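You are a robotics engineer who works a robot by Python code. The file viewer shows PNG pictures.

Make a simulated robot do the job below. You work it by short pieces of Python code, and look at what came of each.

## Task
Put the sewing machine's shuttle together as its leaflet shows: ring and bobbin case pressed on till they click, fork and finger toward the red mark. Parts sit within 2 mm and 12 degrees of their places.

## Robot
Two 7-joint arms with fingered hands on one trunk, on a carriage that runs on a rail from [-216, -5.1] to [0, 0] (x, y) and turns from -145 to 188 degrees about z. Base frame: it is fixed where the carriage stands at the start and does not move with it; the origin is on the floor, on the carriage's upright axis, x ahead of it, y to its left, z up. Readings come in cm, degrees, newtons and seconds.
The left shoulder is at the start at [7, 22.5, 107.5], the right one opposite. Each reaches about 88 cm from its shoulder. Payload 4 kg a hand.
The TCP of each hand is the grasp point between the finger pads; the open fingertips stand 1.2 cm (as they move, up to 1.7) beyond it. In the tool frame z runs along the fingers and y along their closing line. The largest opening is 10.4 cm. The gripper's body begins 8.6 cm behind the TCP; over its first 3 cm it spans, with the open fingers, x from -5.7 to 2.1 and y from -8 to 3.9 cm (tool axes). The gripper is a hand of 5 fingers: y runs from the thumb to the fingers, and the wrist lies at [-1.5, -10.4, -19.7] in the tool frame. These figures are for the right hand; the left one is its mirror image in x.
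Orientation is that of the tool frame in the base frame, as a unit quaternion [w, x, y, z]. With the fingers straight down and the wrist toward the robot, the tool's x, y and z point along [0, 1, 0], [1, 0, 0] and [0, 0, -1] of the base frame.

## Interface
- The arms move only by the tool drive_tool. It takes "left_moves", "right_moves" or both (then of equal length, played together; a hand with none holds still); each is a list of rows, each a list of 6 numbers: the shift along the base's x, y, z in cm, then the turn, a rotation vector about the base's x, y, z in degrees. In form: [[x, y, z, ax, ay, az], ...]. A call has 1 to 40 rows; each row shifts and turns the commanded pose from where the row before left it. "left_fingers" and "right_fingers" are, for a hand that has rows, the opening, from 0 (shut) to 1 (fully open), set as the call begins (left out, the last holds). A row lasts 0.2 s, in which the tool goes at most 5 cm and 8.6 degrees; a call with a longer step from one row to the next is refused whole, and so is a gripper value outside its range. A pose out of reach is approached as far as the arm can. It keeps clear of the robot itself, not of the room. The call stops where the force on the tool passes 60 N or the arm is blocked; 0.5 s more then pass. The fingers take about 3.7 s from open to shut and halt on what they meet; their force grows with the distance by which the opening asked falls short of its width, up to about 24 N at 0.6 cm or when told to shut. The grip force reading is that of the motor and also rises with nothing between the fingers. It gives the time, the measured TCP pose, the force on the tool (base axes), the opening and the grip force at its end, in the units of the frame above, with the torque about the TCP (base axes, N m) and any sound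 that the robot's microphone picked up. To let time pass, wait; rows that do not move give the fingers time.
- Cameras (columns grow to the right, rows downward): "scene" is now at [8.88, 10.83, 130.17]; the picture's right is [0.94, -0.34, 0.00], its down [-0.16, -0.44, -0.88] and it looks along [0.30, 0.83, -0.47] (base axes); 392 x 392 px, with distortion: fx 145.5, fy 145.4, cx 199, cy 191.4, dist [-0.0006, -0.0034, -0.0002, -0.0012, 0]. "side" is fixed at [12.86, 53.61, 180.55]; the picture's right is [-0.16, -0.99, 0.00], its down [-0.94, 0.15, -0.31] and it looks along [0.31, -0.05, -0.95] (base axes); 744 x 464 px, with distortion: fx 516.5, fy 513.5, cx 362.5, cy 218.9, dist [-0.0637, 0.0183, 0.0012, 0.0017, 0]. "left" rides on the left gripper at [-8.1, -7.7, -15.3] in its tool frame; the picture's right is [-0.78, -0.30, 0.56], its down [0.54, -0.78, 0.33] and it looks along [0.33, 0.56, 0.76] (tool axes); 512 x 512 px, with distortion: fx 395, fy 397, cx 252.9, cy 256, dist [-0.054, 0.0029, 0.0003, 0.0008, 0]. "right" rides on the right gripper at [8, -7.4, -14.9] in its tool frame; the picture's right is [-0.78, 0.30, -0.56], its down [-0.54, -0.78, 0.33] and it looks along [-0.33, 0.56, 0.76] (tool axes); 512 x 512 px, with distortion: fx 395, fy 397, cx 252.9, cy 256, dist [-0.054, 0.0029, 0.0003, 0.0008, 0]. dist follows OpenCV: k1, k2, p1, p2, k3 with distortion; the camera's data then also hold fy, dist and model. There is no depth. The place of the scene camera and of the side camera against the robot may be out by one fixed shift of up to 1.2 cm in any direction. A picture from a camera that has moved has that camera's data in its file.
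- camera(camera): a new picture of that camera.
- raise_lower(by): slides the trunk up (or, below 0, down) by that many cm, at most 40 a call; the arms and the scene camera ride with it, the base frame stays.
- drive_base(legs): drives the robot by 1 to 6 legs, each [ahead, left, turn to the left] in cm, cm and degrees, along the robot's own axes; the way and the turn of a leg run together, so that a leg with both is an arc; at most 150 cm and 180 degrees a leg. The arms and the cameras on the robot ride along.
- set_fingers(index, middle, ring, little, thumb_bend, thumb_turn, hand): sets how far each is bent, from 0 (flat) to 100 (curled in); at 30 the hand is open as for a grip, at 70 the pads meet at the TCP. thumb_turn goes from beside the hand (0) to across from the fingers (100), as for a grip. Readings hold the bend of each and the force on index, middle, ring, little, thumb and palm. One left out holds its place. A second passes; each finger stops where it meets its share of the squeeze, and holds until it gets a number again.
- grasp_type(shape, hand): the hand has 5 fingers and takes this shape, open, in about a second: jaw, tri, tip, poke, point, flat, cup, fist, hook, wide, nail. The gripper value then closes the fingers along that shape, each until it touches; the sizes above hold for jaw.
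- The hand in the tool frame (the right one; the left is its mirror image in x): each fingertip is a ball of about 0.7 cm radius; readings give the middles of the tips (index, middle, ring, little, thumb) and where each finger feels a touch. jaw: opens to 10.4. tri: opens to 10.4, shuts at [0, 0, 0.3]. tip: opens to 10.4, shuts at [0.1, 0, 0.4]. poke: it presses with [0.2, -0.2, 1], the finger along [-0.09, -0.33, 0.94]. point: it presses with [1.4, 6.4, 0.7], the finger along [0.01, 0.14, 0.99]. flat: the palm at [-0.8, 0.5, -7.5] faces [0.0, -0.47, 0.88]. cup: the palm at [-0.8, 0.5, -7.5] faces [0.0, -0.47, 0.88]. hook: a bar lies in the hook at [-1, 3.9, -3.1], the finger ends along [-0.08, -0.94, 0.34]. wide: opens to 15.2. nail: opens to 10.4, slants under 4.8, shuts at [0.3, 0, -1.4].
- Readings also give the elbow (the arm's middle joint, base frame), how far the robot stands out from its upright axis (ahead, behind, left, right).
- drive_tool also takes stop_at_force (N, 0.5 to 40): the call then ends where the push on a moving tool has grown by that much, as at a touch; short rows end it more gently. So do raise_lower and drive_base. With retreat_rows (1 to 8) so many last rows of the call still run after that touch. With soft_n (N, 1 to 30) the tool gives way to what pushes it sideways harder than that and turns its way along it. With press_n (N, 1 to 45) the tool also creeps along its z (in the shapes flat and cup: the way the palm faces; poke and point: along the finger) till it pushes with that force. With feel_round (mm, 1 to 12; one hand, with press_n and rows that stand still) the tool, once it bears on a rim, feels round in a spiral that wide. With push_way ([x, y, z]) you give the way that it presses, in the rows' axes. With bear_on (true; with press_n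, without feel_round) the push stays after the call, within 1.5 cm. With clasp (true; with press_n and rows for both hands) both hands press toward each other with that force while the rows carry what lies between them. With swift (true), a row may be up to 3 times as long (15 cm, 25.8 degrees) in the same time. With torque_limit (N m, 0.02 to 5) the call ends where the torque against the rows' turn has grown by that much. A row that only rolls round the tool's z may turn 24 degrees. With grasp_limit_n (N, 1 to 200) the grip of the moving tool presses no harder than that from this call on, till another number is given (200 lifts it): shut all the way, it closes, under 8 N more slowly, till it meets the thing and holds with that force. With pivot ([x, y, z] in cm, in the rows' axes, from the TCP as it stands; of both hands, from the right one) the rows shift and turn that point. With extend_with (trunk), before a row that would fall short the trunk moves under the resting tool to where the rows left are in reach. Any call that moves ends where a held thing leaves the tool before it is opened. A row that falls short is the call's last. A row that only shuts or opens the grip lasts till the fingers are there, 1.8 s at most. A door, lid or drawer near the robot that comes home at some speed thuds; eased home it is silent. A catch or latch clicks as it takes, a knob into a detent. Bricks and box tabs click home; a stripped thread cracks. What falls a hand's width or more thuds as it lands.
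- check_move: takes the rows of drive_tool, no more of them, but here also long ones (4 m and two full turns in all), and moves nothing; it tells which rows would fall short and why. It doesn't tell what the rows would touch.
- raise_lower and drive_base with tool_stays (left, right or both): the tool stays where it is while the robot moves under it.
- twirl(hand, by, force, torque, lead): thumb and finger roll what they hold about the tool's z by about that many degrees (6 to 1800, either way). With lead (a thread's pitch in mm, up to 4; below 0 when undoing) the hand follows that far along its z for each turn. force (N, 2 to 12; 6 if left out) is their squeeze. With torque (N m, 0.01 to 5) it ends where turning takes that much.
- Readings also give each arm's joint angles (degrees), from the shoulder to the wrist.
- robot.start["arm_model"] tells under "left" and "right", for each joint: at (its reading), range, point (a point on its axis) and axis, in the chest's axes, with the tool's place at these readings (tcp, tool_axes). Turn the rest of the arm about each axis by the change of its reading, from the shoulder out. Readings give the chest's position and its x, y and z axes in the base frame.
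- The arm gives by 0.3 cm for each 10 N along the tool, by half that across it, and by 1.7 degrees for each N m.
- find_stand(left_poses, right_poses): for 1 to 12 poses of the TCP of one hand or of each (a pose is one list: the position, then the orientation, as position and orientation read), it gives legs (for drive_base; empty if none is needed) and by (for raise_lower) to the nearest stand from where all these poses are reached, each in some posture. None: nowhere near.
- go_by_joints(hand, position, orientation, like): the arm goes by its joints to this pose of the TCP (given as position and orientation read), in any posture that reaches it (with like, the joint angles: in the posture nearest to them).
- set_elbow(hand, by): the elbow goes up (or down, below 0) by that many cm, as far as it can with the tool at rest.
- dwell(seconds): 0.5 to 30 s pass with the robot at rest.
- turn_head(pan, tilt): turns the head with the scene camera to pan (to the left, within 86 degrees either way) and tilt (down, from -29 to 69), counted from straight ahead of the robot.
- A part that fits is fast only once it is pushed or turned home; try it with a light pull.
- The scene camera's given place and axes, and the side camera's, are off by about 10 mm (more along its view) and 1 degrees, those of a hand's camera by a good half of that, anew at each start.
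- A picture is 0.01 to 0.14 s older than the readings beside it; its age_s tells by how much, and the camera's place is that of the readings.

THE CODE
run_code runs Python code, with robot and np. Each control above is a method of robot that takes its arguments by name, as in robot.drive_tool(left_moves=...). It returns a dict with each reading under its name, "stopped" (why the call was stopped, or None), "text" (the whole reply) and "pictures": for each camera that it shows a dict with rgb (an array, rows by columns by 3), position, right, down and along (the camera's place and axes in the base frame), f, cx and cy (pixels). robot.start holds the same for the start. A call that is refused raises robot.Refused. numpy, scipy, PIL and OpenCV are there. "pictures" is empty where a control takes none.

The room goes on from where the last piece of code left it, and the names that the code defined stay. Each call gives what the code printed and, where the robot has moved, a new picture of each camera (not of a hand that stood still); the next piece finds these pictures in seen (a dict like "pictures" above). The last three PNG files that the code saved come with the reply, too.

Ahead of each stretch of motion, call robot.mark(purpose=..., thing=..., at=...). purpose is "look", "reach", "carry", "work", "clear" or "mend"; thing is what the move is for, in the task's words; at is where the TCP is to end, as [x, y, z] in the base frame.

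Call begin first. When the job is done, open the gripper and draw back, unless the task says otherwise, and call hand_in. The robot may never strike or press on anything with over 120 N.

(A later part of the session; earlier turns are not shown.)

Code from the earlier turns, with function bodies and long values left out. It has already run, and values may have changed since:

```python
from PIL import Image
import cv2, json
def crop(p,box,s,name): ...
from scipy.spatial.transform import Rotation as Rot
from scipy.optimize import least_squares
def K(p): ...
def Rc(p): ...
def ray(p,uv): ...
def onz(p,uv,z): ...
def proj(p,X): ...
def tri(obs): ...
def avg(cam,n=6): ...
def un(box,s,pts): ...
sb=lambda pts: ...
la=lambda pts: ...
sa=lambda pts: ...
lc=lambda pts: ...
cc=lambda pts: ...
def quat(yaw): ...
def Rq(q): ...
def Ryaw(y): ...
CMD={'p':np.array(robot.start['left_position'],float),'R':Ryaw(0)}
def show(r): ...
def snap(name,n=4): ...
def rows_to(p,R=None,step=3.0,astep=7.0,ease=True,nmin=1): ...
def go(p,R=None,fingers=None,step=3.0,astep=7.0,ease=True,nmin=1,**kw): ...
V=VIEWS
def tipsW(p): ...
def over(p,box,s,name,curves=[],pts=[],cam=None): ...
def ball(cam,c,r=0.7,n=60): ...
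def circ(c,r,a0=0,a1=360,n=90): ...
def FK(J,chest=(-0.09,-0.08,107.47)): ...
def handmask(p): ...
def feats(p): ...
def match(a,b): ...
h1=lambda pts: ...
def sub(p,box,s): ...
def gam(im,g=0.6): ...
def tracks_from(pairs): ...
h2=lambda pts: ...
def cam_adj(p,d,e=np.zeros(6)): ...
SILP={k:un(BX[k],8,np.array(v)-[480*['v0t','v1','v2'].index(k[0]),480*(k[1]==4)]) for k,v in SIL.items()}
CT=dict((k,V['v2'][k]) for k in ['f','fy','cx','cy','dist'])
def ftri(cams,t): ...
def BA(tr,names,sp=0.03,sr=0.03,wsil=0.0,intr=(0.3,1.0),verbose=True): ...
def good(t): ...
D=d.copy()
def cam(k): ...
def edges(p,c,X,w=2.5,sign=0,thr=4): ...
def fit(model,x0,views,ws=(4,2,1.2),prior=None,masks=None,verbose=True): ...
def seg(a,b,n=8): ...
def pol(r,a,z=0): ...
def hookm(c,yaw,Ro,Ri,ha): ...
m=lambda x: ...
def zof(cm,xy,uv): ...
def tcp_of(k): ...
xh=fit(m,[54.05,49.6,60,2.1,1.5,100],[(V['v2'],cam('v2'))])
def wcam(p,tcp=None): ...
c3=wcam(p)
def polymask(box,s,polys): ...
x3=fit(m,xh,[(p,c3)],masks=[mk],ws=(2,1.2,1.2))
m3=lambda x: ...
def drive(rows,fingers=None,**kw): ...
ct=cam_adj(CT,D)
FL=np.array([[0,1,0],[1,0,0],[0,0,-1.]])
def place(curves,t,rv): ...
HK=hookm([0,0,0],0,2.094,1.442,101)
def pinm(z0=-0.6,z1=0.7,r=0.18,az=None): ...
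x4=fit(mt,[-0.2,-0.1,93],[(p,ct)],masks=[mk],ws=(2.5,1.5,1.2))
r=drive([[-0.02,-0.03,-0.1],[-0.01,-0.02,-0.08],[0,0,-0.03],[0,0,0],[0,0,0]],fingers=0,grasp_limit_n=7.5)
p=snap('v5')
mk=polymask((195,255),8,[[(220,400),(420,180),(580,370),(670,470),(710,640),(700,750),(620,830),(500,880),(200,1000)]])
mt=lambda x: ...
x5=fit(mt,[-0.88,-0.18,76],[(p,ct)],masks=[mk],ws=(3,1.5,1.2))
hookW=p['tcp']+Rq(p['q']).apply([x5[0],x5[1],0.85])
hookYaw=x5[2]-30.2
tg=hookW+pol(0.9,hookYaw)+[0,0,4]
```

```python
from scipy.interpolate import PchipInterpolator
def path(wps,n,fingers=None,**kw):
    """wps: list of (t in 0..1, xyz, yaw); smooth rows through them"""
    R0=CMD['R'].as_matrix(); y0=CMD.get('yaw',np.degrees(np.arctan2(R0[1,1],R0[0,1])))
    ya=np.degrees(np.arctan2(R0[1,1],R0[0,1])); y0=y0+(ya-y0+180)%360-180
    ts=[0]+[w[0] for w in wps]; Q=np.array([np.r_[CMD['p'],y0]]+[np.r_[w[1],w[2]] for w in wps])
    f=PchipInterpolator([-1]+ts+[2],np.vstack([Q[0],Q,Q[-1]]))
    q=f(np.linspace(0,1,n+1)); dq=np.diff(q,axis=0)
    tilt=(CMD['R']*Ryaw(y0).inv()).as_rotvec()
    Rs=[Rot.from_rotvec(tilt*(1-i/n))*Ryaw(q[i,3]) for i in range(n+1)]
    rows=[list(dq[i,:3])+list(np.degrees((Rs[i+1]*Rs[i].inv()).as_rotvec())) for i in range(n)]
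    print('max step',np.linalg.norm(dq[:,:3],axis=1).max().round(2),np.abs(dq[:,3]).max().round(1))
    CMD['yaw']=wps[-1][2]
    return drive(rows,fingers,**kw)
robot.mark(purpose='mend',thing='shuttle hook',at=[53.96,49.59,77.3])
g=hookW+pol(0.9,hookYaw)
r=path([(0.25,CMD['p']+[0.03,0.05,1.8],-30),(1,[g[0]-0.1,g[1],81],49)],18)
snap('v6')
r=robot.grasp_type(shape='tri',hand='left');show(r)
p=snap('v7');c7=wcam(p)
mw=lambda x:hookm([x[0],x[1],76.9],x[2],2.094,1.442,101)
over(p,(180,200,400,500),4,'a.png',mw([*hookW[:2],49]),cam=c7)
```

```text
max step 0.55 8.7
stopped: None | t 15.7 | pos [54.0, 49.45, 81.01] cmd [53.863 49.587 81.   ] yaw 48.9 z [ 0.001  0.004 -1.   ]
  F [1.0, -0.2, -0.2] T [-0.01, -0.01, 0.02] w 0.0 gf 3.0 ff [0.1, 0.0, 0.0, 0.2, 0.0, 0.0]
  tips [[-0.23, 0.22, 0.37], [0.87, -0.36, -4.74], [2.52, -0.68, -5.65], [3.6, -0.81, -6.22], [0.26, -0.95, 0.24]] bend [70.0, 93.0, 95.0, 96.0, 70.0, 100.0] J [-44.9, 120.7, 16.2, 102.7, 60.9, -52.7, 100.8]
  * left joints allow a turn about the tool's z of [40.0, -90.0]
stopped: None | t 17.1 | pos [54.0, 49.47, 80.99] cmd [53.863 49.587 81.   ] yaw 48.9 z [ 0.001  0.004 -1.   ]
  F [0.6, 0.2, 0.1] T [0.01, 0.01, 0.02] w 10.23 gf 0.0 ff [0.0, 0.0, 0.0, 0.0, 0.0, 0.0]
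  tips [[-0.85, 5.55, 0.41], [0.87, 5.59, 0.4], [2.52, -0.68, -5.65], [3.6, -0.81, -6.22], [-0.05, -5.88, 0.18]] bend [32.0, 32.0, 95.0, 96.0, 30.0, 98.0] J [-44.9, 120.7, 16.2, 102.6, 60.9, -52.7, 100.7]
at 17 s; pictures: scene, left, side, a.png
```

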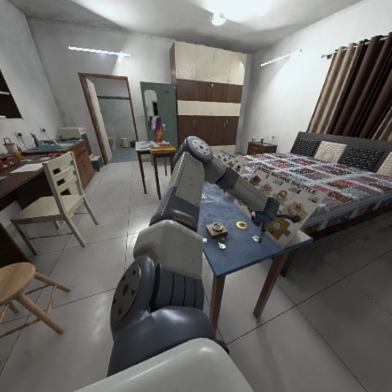

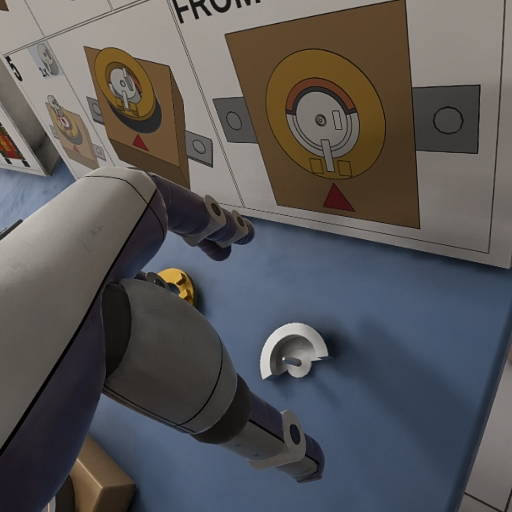

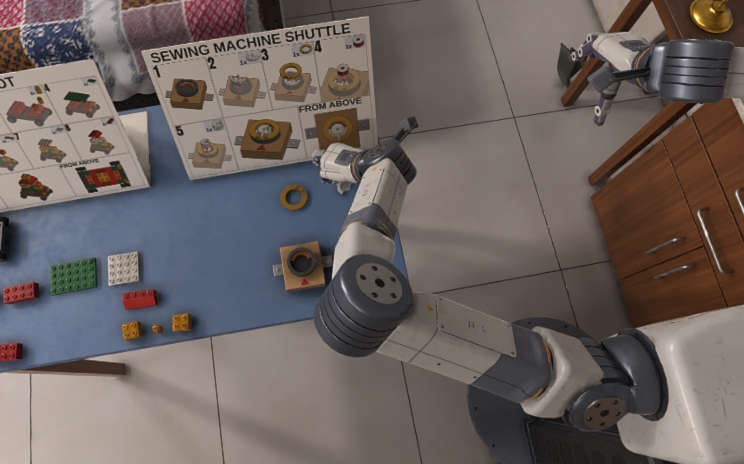

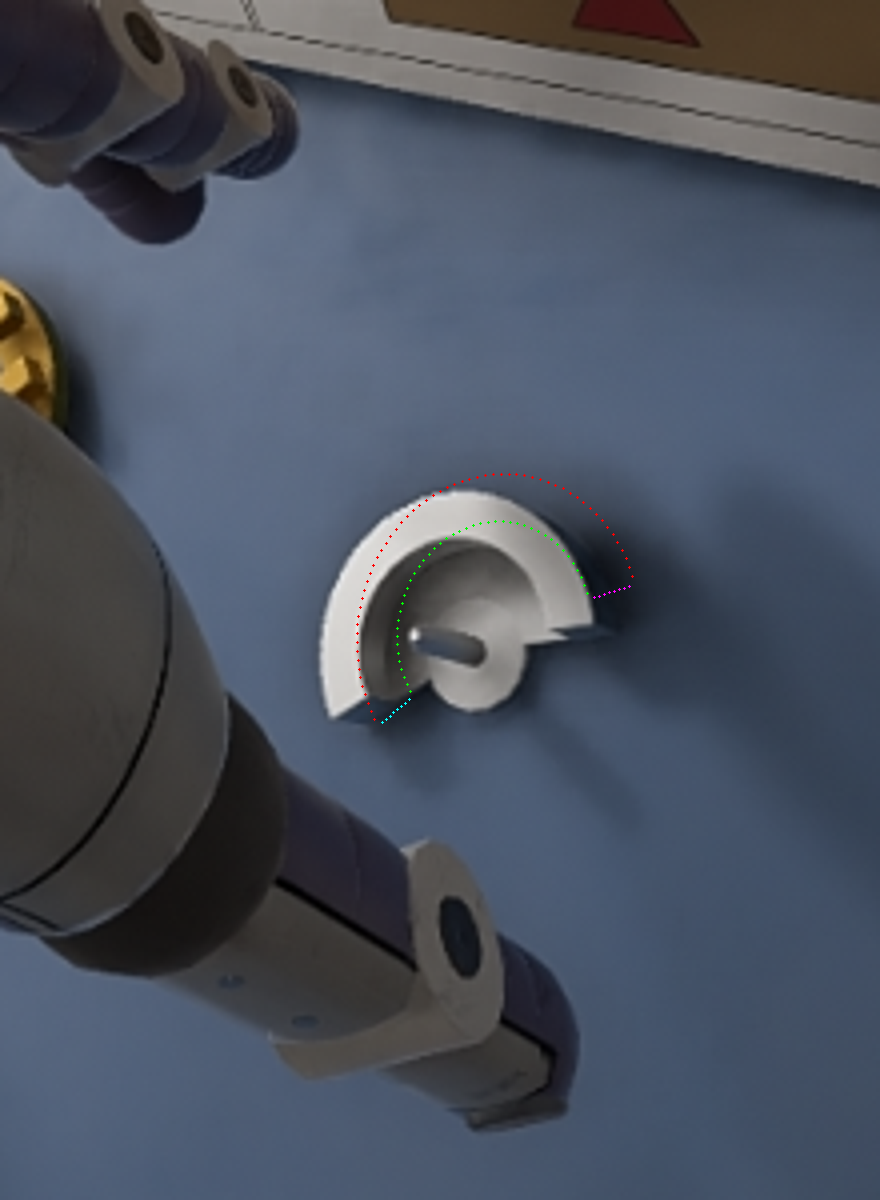

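```python
q=onz(c7,un((180,200),4,[(333,719),(594,622)]),76.9); mid=q.mean(0); dd=q[1]-q[0]; yw=np.degrees(np.arctan2(dd[1],dd[0]))+90
x7=fit(mw,[*(mid+pol(0.4,yw))[:2],yw],[(p,c7)])
print(tcp_of('v7')[0],FK(p['J'])[0],p['tcp'])
crop(p,(240,30,420,220),6,'a.png');crop(p,(20,30,200,170),7,'b.png')
W=Image.new('RGB',(1536,1024))
for i,k in enumerate(['v1','v2','v3b','v4','v6','v7']): W.paste(Image.fromarray(V[k]['rgb']),(512*(i%3),512*(i//3)))
W.save('c.png')
```

```text
fit [52.953 49.397 40.855] n 121 mad 0.18
[53.993 49.705 81.031] [53.926 49.472 81.146] [54.   49.47 80.99]
at 17 s; pictures: a.png, b.png, c.png
```

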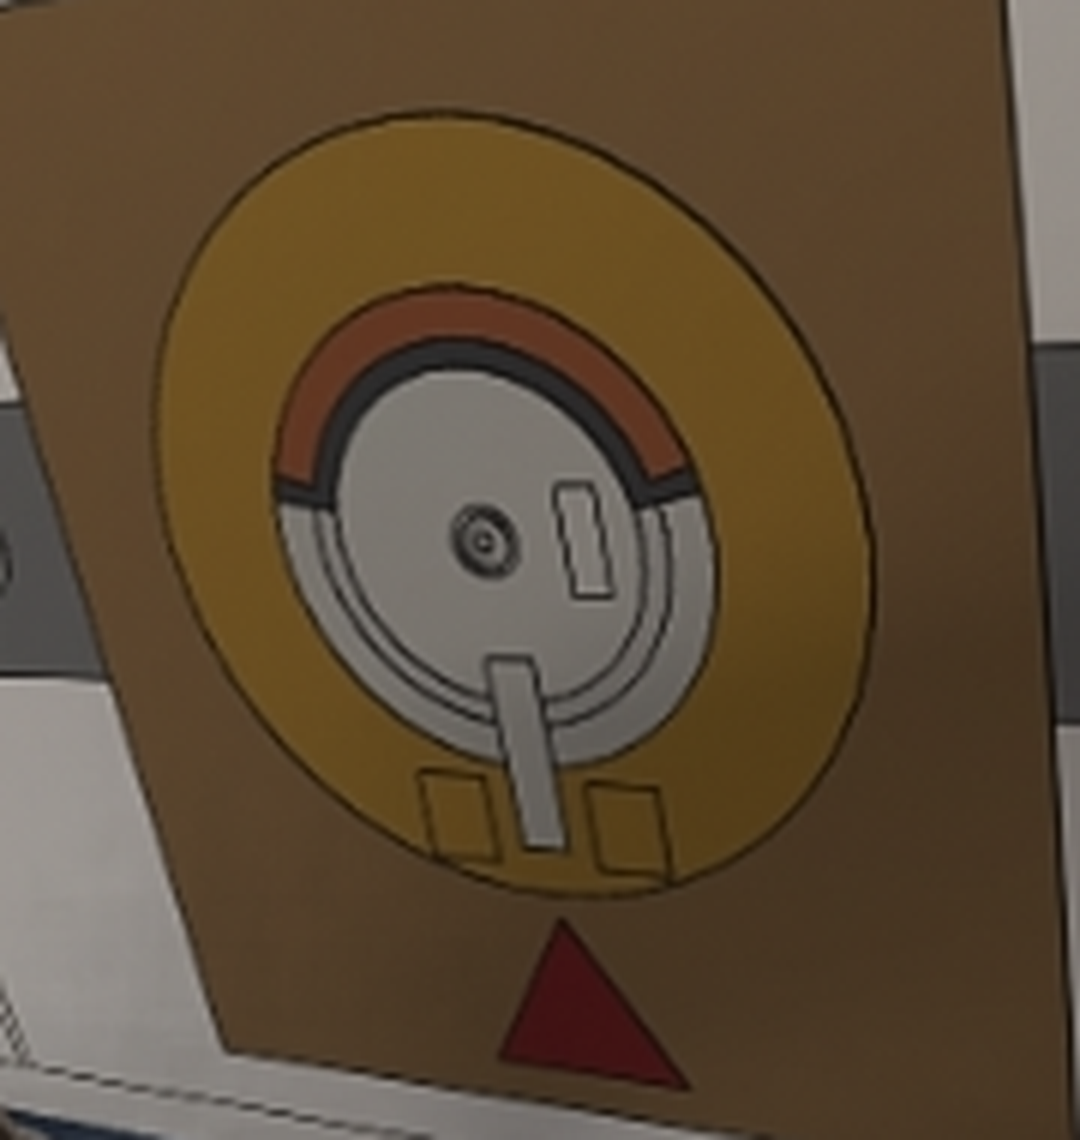

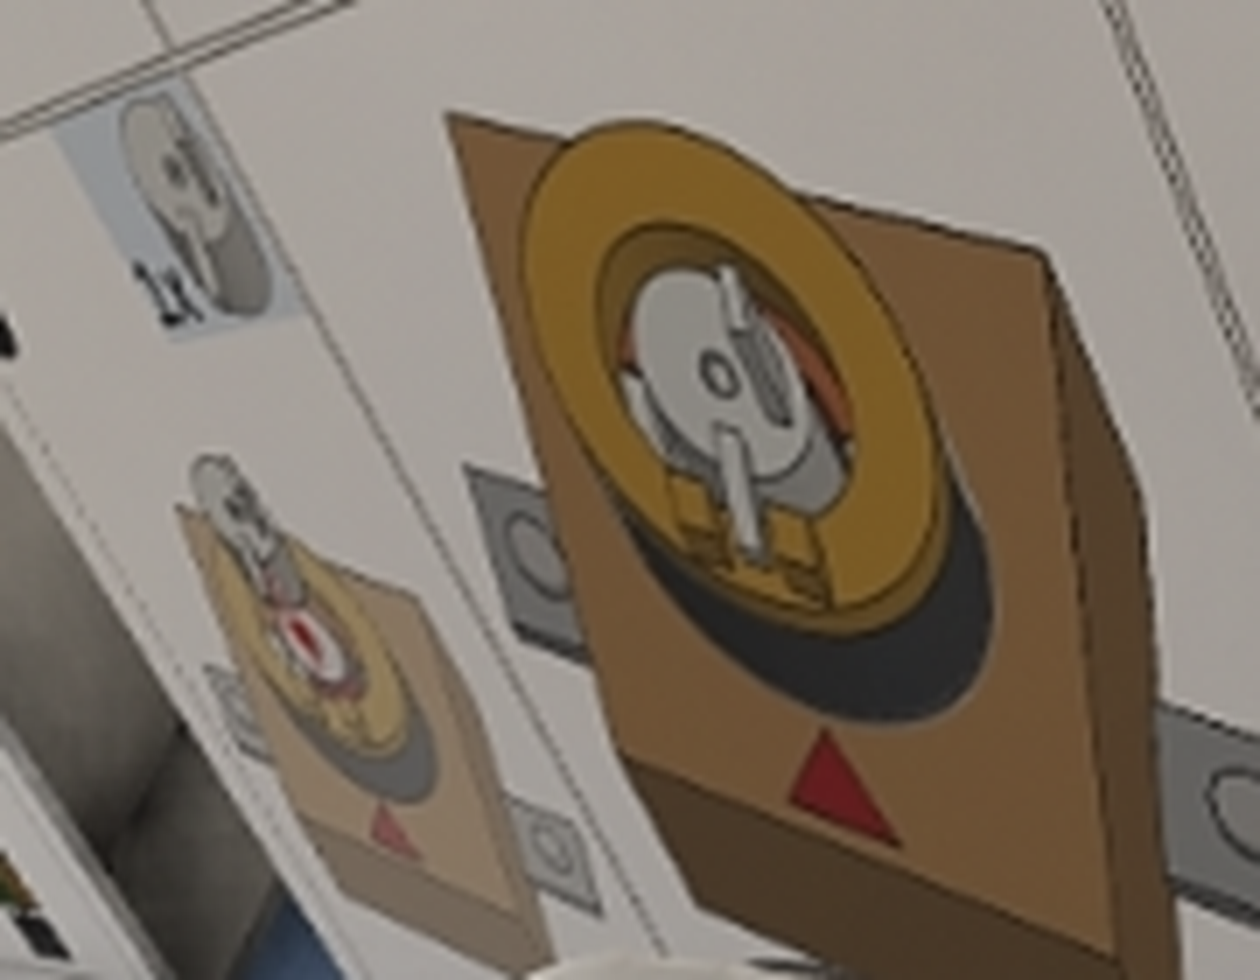

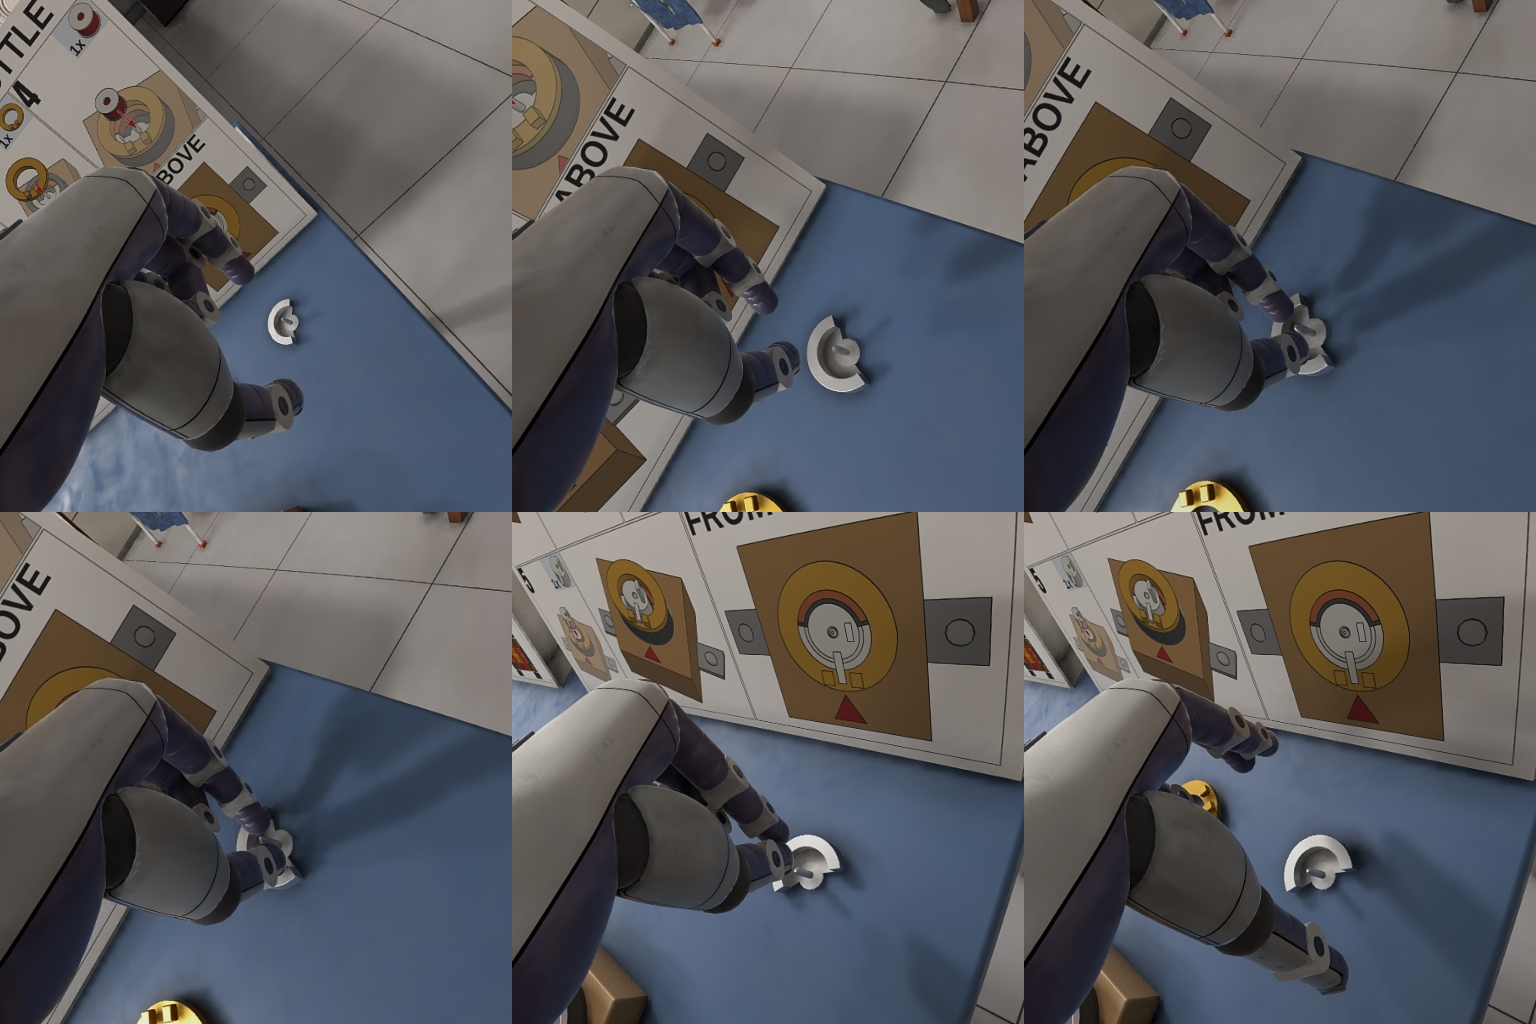

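```python
PT={'A':{'v0t':(256,175.5),'v1':(204.5,162),'v2':(128,139),'v3b':(72,102),'v4':(59,98)},
'B':{'v0t':(296.5,226),'v1':(278,232.5),'v2':(266.5,227),'v3b':(226.5,202),'v4':(216,200),'v7':(420,228)},
'C':{'v0t':(282,181),'v1':(248,165.5),'v2':(195,133),'v3b':(149,98),'v4':(136,93),'v7':(480,85)},
'D':{'v0t':(292.5,194),'v1':(266,185),'v2':(232,159),'v3b':(187,125),'v4':(175,121),'v7':(478,153)},
'E':{'v0t':(325,217),'v1':(317.5,214),'v2':(314,184),'v3b':(279,155),'v4':(270,152)},
'F':{'v0t':(268,190),'v1':(229,184),'v2':(175,166),'v3b':(125,136),'v4':(111,131),'v7':(412,87)},
'G':{'v0t':(280,205),'v1':(248,203),'v2':(213,192),'v3b':(168,163),'v4':(156,160),'v7':(415,151)},
'H':{'v0t':(251,258),'v1':(217.5,291),'v7':(278,205)},
'I':{'v0t':(276,237),'v1':(250,252),'v7':(355,211)}}
MT=[]
for n,t in PT.items():
    if n=='I': continue
    o={}
    for k,uv in t.items():
        gimg=V[k]['rgbf'].mean(2).astype(np.float32)
        o[k]=cv2.cornerSubPix(gimg,np.array([[uv]],np.float32),(3,3),(-1,-1),(3,30,0.01))[0,0].astype(float)
    MT.append(o); print(n,{k:np.round(o[k]-t[k],1).tolist() for k in o})
names=['v0t','v1','v2','v3b','v4','v7']
TR2=[t for t in tracks_from([('v0t','v1'),('v1','v2'),('v0t','v2'),('v2','v3b'),('v3b','v4'),('v1','v3b')]) if len(t)>=3 and good(t)]
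print(len(TR2))
def obs_tcp(p):
    R=Rq(p['q']); a=p['tcp']; b=p['position']-R.apply([-8.1,-7.68,-15.28]); return 0.62*a+0.38*b
def camW(ct,pos,R):
    c=dict(ct);c['position']=pos+R.apply(ct['position'])
    for a in ['right','down','along']: c[a]=R.apply(ct[a])
    return c
# hook centre as a feature
hc={k:proj(cam(k),np.r_[fit(m,xh,[(V[k],cam(k))],ws=(2,1.2),verbose=False)[:2],76.55])[0] for k in ['v0t','v1','v2']}
hc['v3b']=proj(c3,np.r_[x3[:2],76.55])[0]
tc=proj(ct,[x4[0],x4[1],1.0])[0]
tr=[hc]+MT+TR2
def BA2(tr,names):
    nv=len(names);X0=np.array([ftri({k:wcam(V[k]) for k in names},t) for t in tr])
    idx={k:[i for i,t in enumerate(tr) if k in t] for k in names}; uv={k:np.array([tr[i][k] for i in idx[k]]).reshape(-1,2) for k in names}
    P0={k:obs_tcp(V[k]) for k in names};R0={k:Rq(V[k]['q']) for k in names}
    def res(x):
        d=x[:9];e=x[11:11+6*nv].reshape(nv,6);X=x[11+6*nv:].reshape(-1,3);o=[];c=cam_adj(CT,d)
        for i,k in enumerate(names): o.append(((proj(camW(c,P0[k]+e[i,:3],Rot.from_rotvec(np.radians(e[i,3:]))*R0[k]),X[idx[k]])-uv[k])/0.3).ravel())
        o=[np.concatenate(o)]; o[0]=np.sign(o[0])*np.sqrt(2*np.log1p(o[0]**2/2))
        o+=[d[:3]/0.4,d[3:6]/0.5,d[6:7]/0.3,d[7:9]/1,(e[:,:3]/0.07).ravel(),(e[:,3:]/0.12).ravel(),(x[9:11]-[0.65,0.75])/0.04]
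        for (k,t),u in SILP.items():
            dd=ray(c,u);v=V[k]['tips'][t]-c['position'];o.append((np.linalg.norm(np.cross(dd,v),axis=1)-x[9+(t==4)])/0.12)
        i=names.index('v4');o.append([(P0['v4'][2]+e[i,2]-1.0-X[0,2])/0.05]); o.append((proj(c,[-0.12,-0.035,1.0])[0]-tc)/1.2)
        return np.concatenate(o)
    s=least_squares(res,np.r_[D,.65,.75,np.zeros(6*nv),X0.ravel()],max_nfev=25)
    d=s.x[:9];e=s.x[11:11+6*nv].reshape(nv,6);X=s.x[11+6*nv:].reshape(-1,3);cov=np.linalg.pinv(s.jac.T@s.jac)
    print('cost',s.cost,'d',d,'\n sd',np.sqrt(np.diag(cov))[:9],'r',s.x[9:11],'\n',e,'\ncam in tool',cam_adj(CT,d)['position'],'\n',X[:9])
    for i,k in enumerate(names): print(k,'true-reading',P0[k]+e[i,:3]-V[k]['tcp'],'true-FK',P0[k]+e[i,:3]-FK(V[k]['J'])[0])
    return d,e,X
d2,e2,X2=BA2(tr,names)
```

```text
A {'v0t': [-2.3, -1.7], 'v1': [-0.9, -1.2], 'v2': [-1.6, -1.4], 'v3b': [-0.7, -1.3], 'v4': [0.0, 0.0]}
B {'v0t': [0.4, -0.8], 'v1': [0.7, -0.3], 'v2': [1.0, -0.6], 'v3b': [-0.0, -1.7], 'v4': [0.6, -1.3], 'v7': [-0.3, 0.9]}
C {'v0t': [-0.4, -1.1], 'v1': [-1.3, -0.3], 'v2': [-0.0, -0.8], 'v3b': [-2.7, -1.5], 'v4': [-2.9, -1.3], 'v7': [-0.2, -1.2]}
D {'v0t': [0.7, 0.1], 'v1': [1.0, 0.3], 'v2': [0.6, -1.5], 'v3b': [0.7, -0.1], 'v4': [1.2, 0.3], 'v7': [-0.6, 0.5]}
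E {'v0t': [-0.4, -0.7], 'v1': [-0.2, -0.8], 'v2': [-0.5, 0.6], 'v3b': [0.0, 0.0], 'v4': [0.0, 0.0]}
F {'v0t': [-0.1, 0.3], 'v1': [-0.9, 0.1], 'v2': [-1.6, 1.3], 'v3b': [-2.1, -2.3], 'v4': [-2.1, -0.8], 'v7': [-0.3, -0.6]}
G {'v0t': [-0.3, -0.4], 'v1': [0.9, 0.6], 'v2': [-0.5, -0.5], 'v3b': [-2.2, -2.0], 'v4': [-2.4, -1.7], 'v7': [0.6, -0.4]}
H {'v0t': [-0.5, 0.8], 'v1': [-0.7, 0.7], 'v7': [-0.9, 0.2]}
28
cost 66.8604647870904 d [-0.401  0.203  0.187  0.24   0.422 -0.249  0.139 -0.043 -0.268] 
 sd [0.061 0.063 0.109 0.186 0.181 0.303 0.283 0.927 0.946] r [0.648 0.766] 
 [[ 0.017 -0.001 -0.033  0.05   0.009 -0.045]
 [-0.072  0.001  0.014  0.032  0.035 -0.021]
 [ 0.009  0.043 -0.044 -0.053  0.076 -0.001]
 [ 0.017  0.005  0.014 -0.032 -0.032  0.066]
 [ 0.014 -0.007 -0.013 -0.025 -0.015  0.044]
 [ 0.015 -0.041  0.062  0.018 -0.027 -0.041]] 
cam in tool [ -7.617  -7.635 -15.294] 
 [[53.843 49.591 76.907]
 [66.415 45.307 86.399]
 [61.38  45.197 77.763]
 [64.898 42.84  83.735]
 [63.549 42.811 81.396]
 [60.559 41.172 76.858]
 [64.851 45.273 83.755]
 [63.462 45.231 81.418]
 [61.152 54.082 77.745]]
v0t true-reading [ 0.052 -0.006 -0.018] true-FK [ 0.059  0.131 -0.011]
v1 true-reading [-0.117  0.016 -0.036] true-FK [0.092 0.164 0.072]
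v2 true-reading [ 0.003  0.044 -0.029] true-FK [ 0.113  0.167 -0.069]
v3b true-reading [ 0.025  0.098 -0.063] true-FK [ 0.046  0.183 -0.053]
v4 true-reading [ 0.015 -0.001  0.009] true-FK [ 0.047  0.182 -0.067]
v7 true-reading [0.003 0.058 0.089] true-FK [ 0.077  0.056 -0.068]
at 17 s; pictures: none, as the robot has not moved
```

```python
D=d2.copy(); ct=cam_adj(CT,D)
def pose(p):
    f,Rf=FK(p['J']); return 0.6*obs_tcp(p)+0.4*(f+[0.07,0.15,-0.03]),Rq(p['q'])
def wc(p): return camW(ct,*pose(p))
p=V['v7'];x7=fit(mw,x7,[(p,wc(p))]); print(pose(p)[0]-CMD['p'])
g=np.r_[x7[:2],0]+pol(0.89,x7[2])
r=path([(1,[g[0]-0.1,g[1],79.3],x7[2])],14,fingers=0.33)
p=snap('v8');x8=fit(mw,x7,[(p,wc(p))]);P8,R8=pose(p);print(P8,'hook in tool',R8.inv().apply(np.r_[x8[:2],76.9]-P8))
over(p,(195,255,335,415),7,'a.png',mw(x8),cam=wc(p))
```

```text
fit [52.941 49.537 41.199] n 121 mad 0.10
[0.128 0.003 0.057]
max step 0.19 0.8
stopped: None | t 20.0 | pos [53.61, 50.2, 79.43] cmd [53.511 50.123 79.3  ] yaw 41.3 z [-0.004  0.002 -1.   ]
  F [0.4, 0.5, 1.0] T [0.01, 0.0, 0.01] w 3.51 gf 0.1 ff [0.0, 0.0, 0.0, 0.0, 0.1, 0.0]
  tips [[-0.82, 2.41, 0.39], [0.99, 2.33, 0.36], [2.52, -0.68, -5.65], [3.6, -0.81, -6.22], [0.06, -2.5, 0.31]] bend [57.0, 57.0, 95.0, 96.0, 56.0, 100.0] J [-44.9, 117.7, 14.3, 102.5, 57.1, -46.8, 95.0]
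  * left joints allow a turn about the tool's z of [30.0, -90.0]
fit [52.94  49.583 40.378] n 110 mad 0.10
[53.591 50.236 79.433] hook in tool [-0.07  -0.916  2.535]
at 20 s; pictures: scene, left, side, a.png
```

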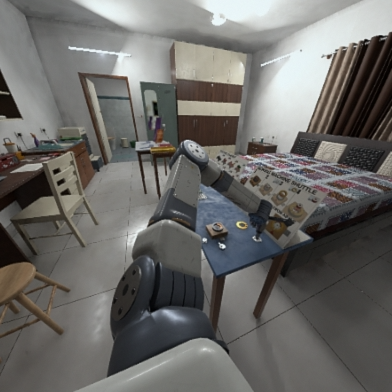

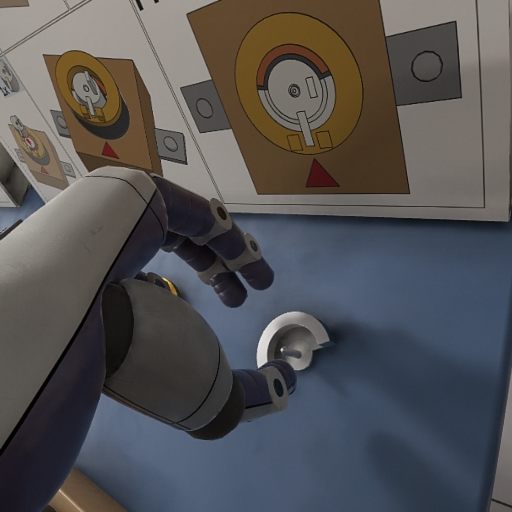

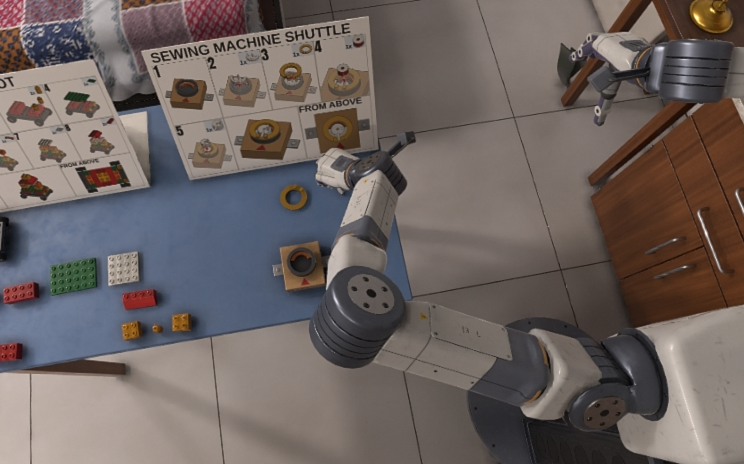

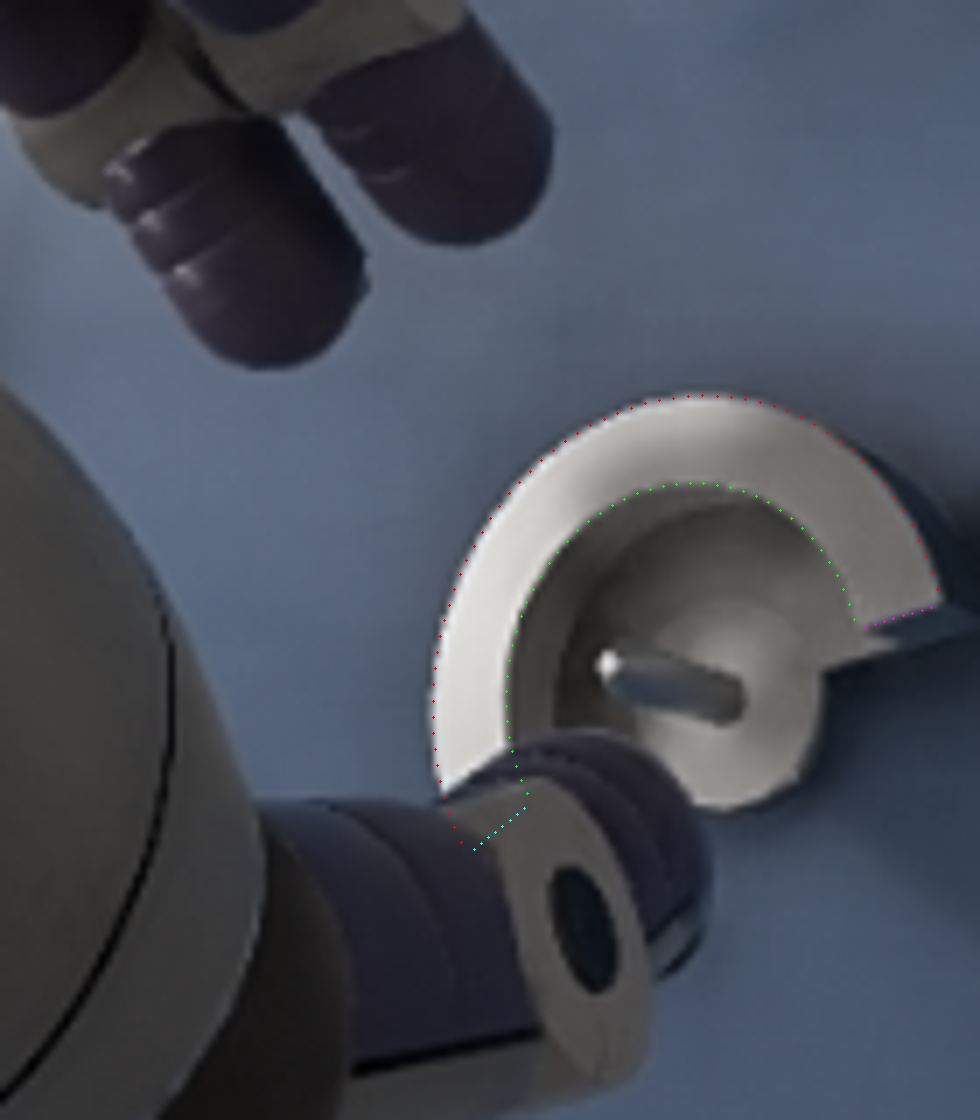

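```python
robot.mark(purpose='reach',thing='shuttle hook',at=[53.68,50.12,77.3])
r=drive([[0.04,-0.045,-0.4],[0.04,-0.045,-0.5],[0,0,-0.45],[0,0,-0.3],[0,0,-0.15]]+[[0,0,-0.06]]*12,stop_at_force=2)
p=snap('v9');P9,R9=pose(p);print(P9)
x9=fit(mw,x8,[(p,wc(p))],ws=(2,1.2));print('hook in tool',R9.inv().apply(np.r_[x9[:2],76.9]-P9))
over(p,(180,245,320,405),7,'a.png',mw(x9),cam=wc(p))
```

```text
stopped: stopped in row 16 (left hand): the force on the tool changed by as much as was asked; the commanded pose now lies on the row's line, as far along as the tool got | t 23.8 | pos [53.66, 49.88, 77.25] cmd [53.561 49.803 77.12 ] yaw 41.1 z [-0.001  0.003 -1.   ]
  F [0.4, 0.1, 0.3] T [0.02, -0.02, 0.0] w 3.51 gf 0.1 ff [0.4, 0.0, 0.0, 0.0, 0.0, 0.0]
  tips [[-0.82, 2.41, 0.39], [0.99, 2.33, 0.36], [2.52, -0.68, -5.65], [3.6, -0.81, -6.22], [0.06, -2.5, 0.31]] bend [57.0, 57.0, 95.0, 96.0, 56.0, 100.0] J [-49.7, 118.3, 15.8, 101.5, 53.8, -45.1, 98.4]
  * left_touch [[-1.33, 2.53, 1.23], None, None, None, None]
  * left joints allow a turn about the tool's z of [110.0, -80.0]
  * stopped in row 16 (left hand) the force on the tool changed by as much as was asked; the commanded pose now lies on the row's line, as far along as the tool got
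[53.665 49.986 77.241]
fit [52.933 49.547 41.084] n 117 mad 0.18
hook in tool [ 0.149 -0.84   0.341]
at 24 s; pictures: scene, left, side, a.png
```

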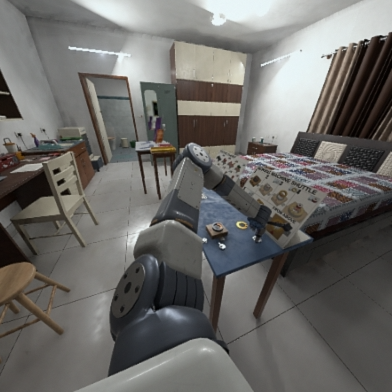

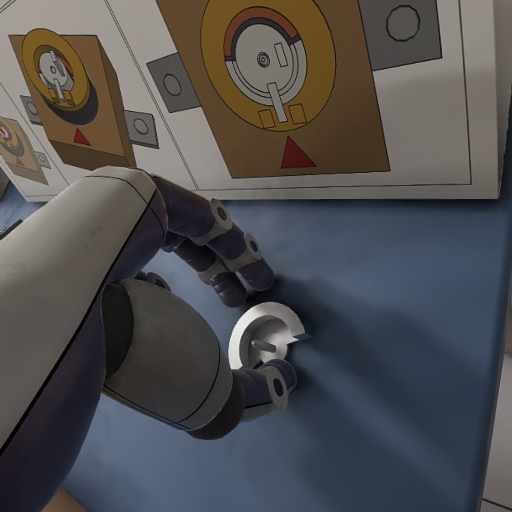

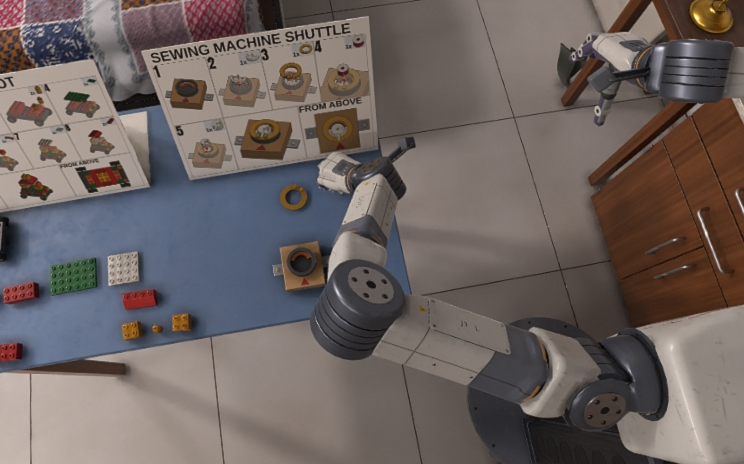

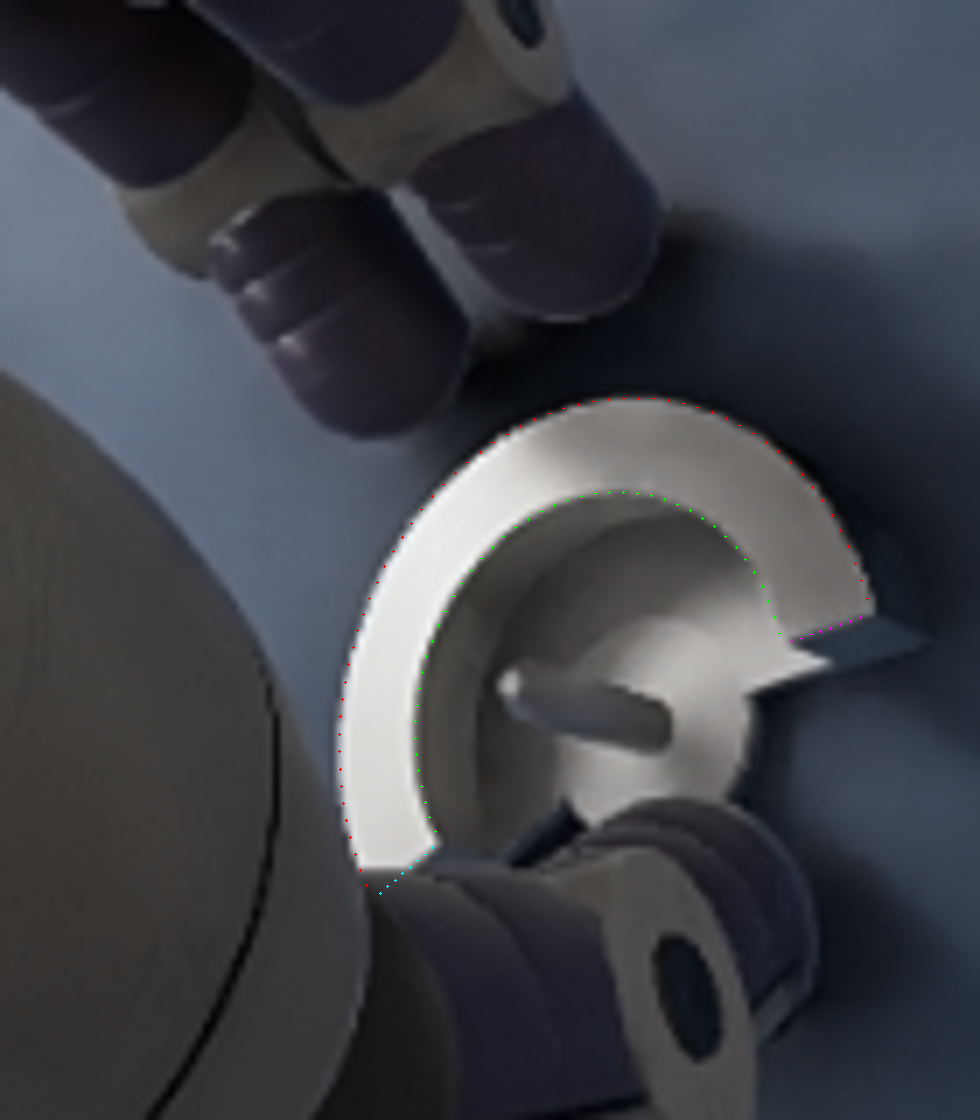

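```python
r=drive([[-0.02,0.08,0.07],[0,0,0],[0,0,0],[0,0,0],[0,0,0],[0,0,0]],fingers=0,grasp_limit_n=6)
p=snap('v10')
gam(sub(p,(180,245,320,405),7),0.7).save('a.png')
```

```text
stopped: None | t 25.4 | pos [53.77, 49.92, 77.26] cmd [53.541 49.883 77.19 ] yaw 41.1 z [-0.001  0.003 -1.   ]
  F [0.0, -0.3, -0.3] T [0.0, 0.02, 0.03] w 1.61 gf 5.5 ff [3.2, 2.6, 0.1, 0.0, 5.8, 0.0]
  tips [[-0.94, 1.3, 0.4], [0.9, 1.46, 0.32], [2.56, -0.72, -6.22], [3.59, -0.69, -6.69], [0.06, -1.88, 0.32]] bend [65.0, 64.0, 99.0, 100.0, 61.0, 100.0] J [-49.5, 118.3, 15.7, 101.4, 54.1, -45.0, 98.1]
  * left_mean force [0.21, 0.07, 0.38]
  * left_touch [[-0.77, 0.82, 0.35], [0.73, 0.85, 0.45], None, None, [0.13, -1.23, 0.29]]
  * right_mean force [-0.13, -0.24, -0.01]
  * left joints allow a turn about the tool's z of [30.0, -80.0]
at 25 s; pictures: scene, left, side, a.png
```

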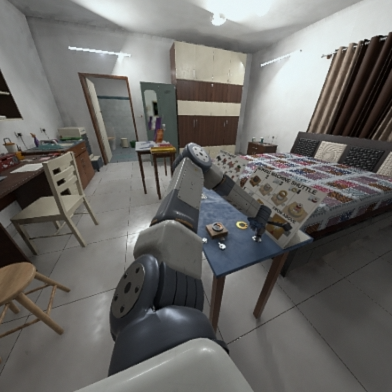

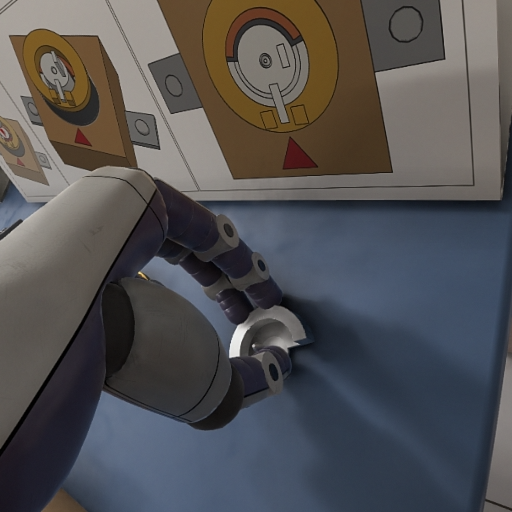

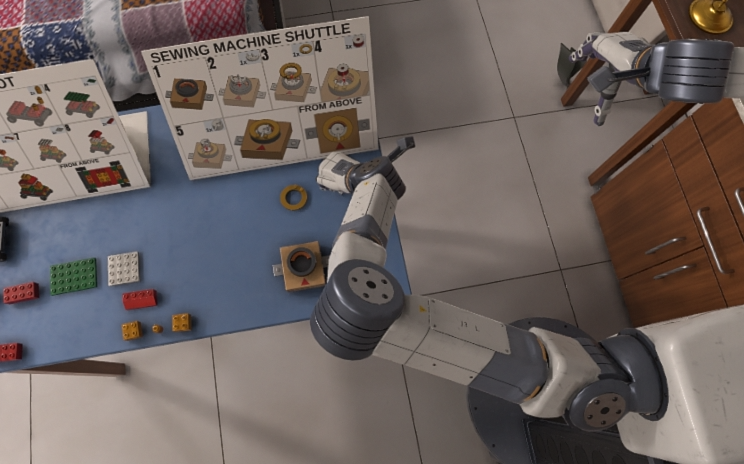

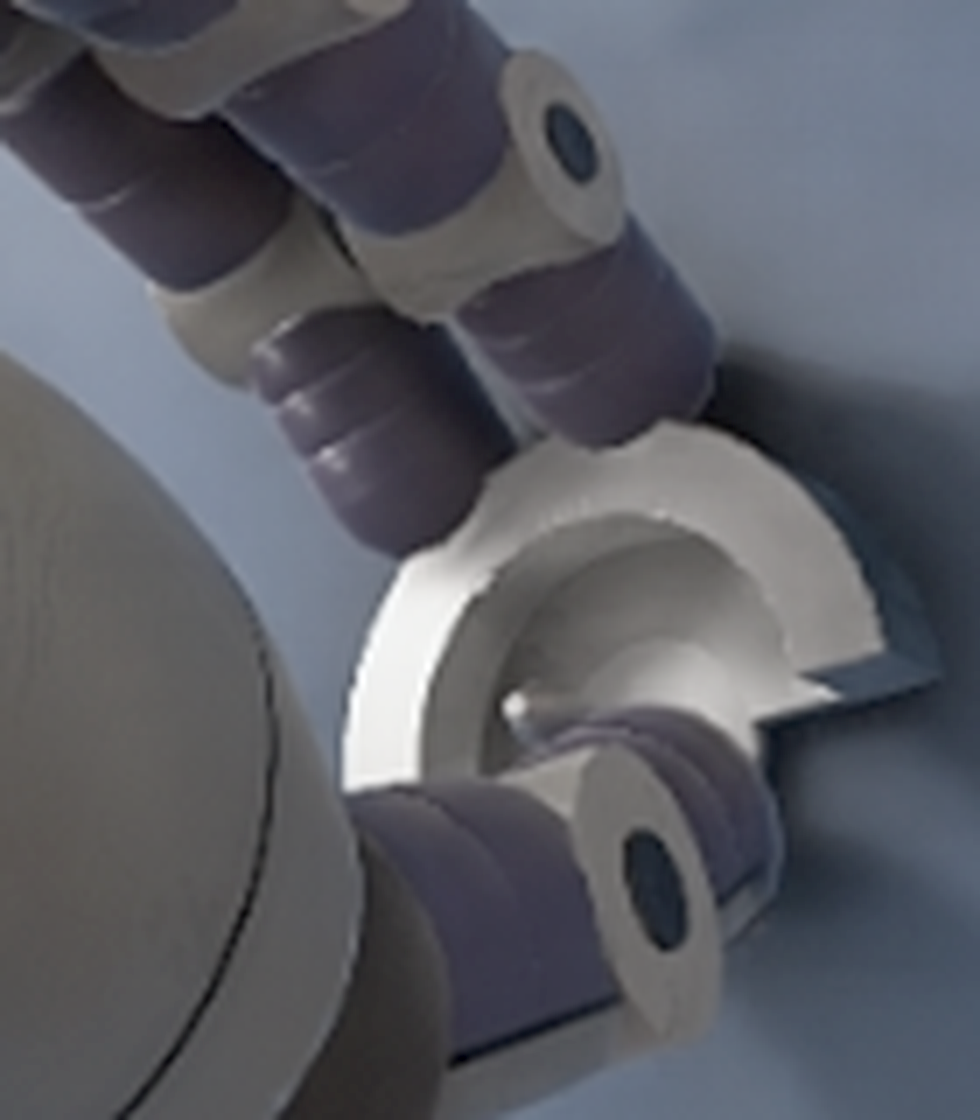

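```python
mk=polymask((180,245),7,[[(240,330),(440,330),(560,430),(500,510),(430,590),(330,540)],[(430,300),(660,220),(730,340),(700,440),(600,475),(520,450)],[(300,775),(490,755),(530,700),(640,685),(760,740),(800,860),(700,1050),(300,1050)]])
mt6=lambda x:place(HK,x[:3],x[3:])
x10=fit(mt6,[0.09,-1.0,0.38,0,0,-1],[(p,ct)],masks=[mk],ws=(3,1.5,1.2))
robot.mark(purpose='carry',thing='shuttle hook',at=[35.5,61.5,81.5])
r=drive([[0,0,0.2],[0,0,0.4],[0,0,0.5],[0,0,0.4]])
p=snap('v11')
x11=fit(mt6,x10,[(p,ct)],masks=[mk],ws=(3,1.5,1.2))
over(p,(180,245,320,405),7,'a.png',mt6(x11),cam=ct)
c0=wc(V['v0t'])
lb=lambda pts:un((225,385),7,pts)
print('block corners',[onz(c0,lb([(342,57),(167,733)]),z) for z in (78.5,79)], onz(c0,lb([(420,68)]),76))
print('case',onz(c0,lb([(821,268)]),77.5),'bob',onz(c0,lb([(644,805)]),77.2))
```

```text
fit [ 0.182 -0.97   0.392  0.727  0.704 -2.467] n 76 mad 0.18
stopped: None | t 26.8 | pos [53.58, 50.02, 78.83] cmd [53.541 49.883 78.69 ] yaw 41.1 z [-0.001  0.003 -1.   ]
  F [-0.1, 0.1, -1.7] T [-0.02, 0.0, -0.03] w 1.61 gf 6.1 ff [3.1, 2.8, 0.0, 0.1, 5.6, 0.1]
  tips [[-0.94, 1.3, 0.4], [0.9, 1.46, 0.32], [2.49, -0.37, -6.64], [3.71, -0.56, -7.16], [0.06, -1.88, 0.32]] bend [65.0, 64.0, 100.0, 100.0, 61.0, 100.0] J [-46.1, 117.7, 14.8, 102.5, 56.0, -46.4, 95.7]
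  * left_touch [[-0.72, 0.79, 0.43], [0.74, 0.9, 0.38], None, None, [0.09, -1.3, 0.26]]
  * left joints allow a turn about the tool's z of [30.0, -90.0]
fit [ 0.344 -0.791  0.755  0.395  2.807 -2.604] n 74 mad 0.16
block corners [array([[41.147, 57.267, 78.5  ],
       [32.038, 64.785, 78.5  ]]), array([[40.997, 57.009, 79.   ],
       [31.987, 64.444, 79.   ]])] [[41.032 57.063 76.   ]]
case [[34.68  50.617 77.5  ]] bob [[28.441 57.087 77.2  ]]
at 27 s; pictures: scene, left, side, a.png
```

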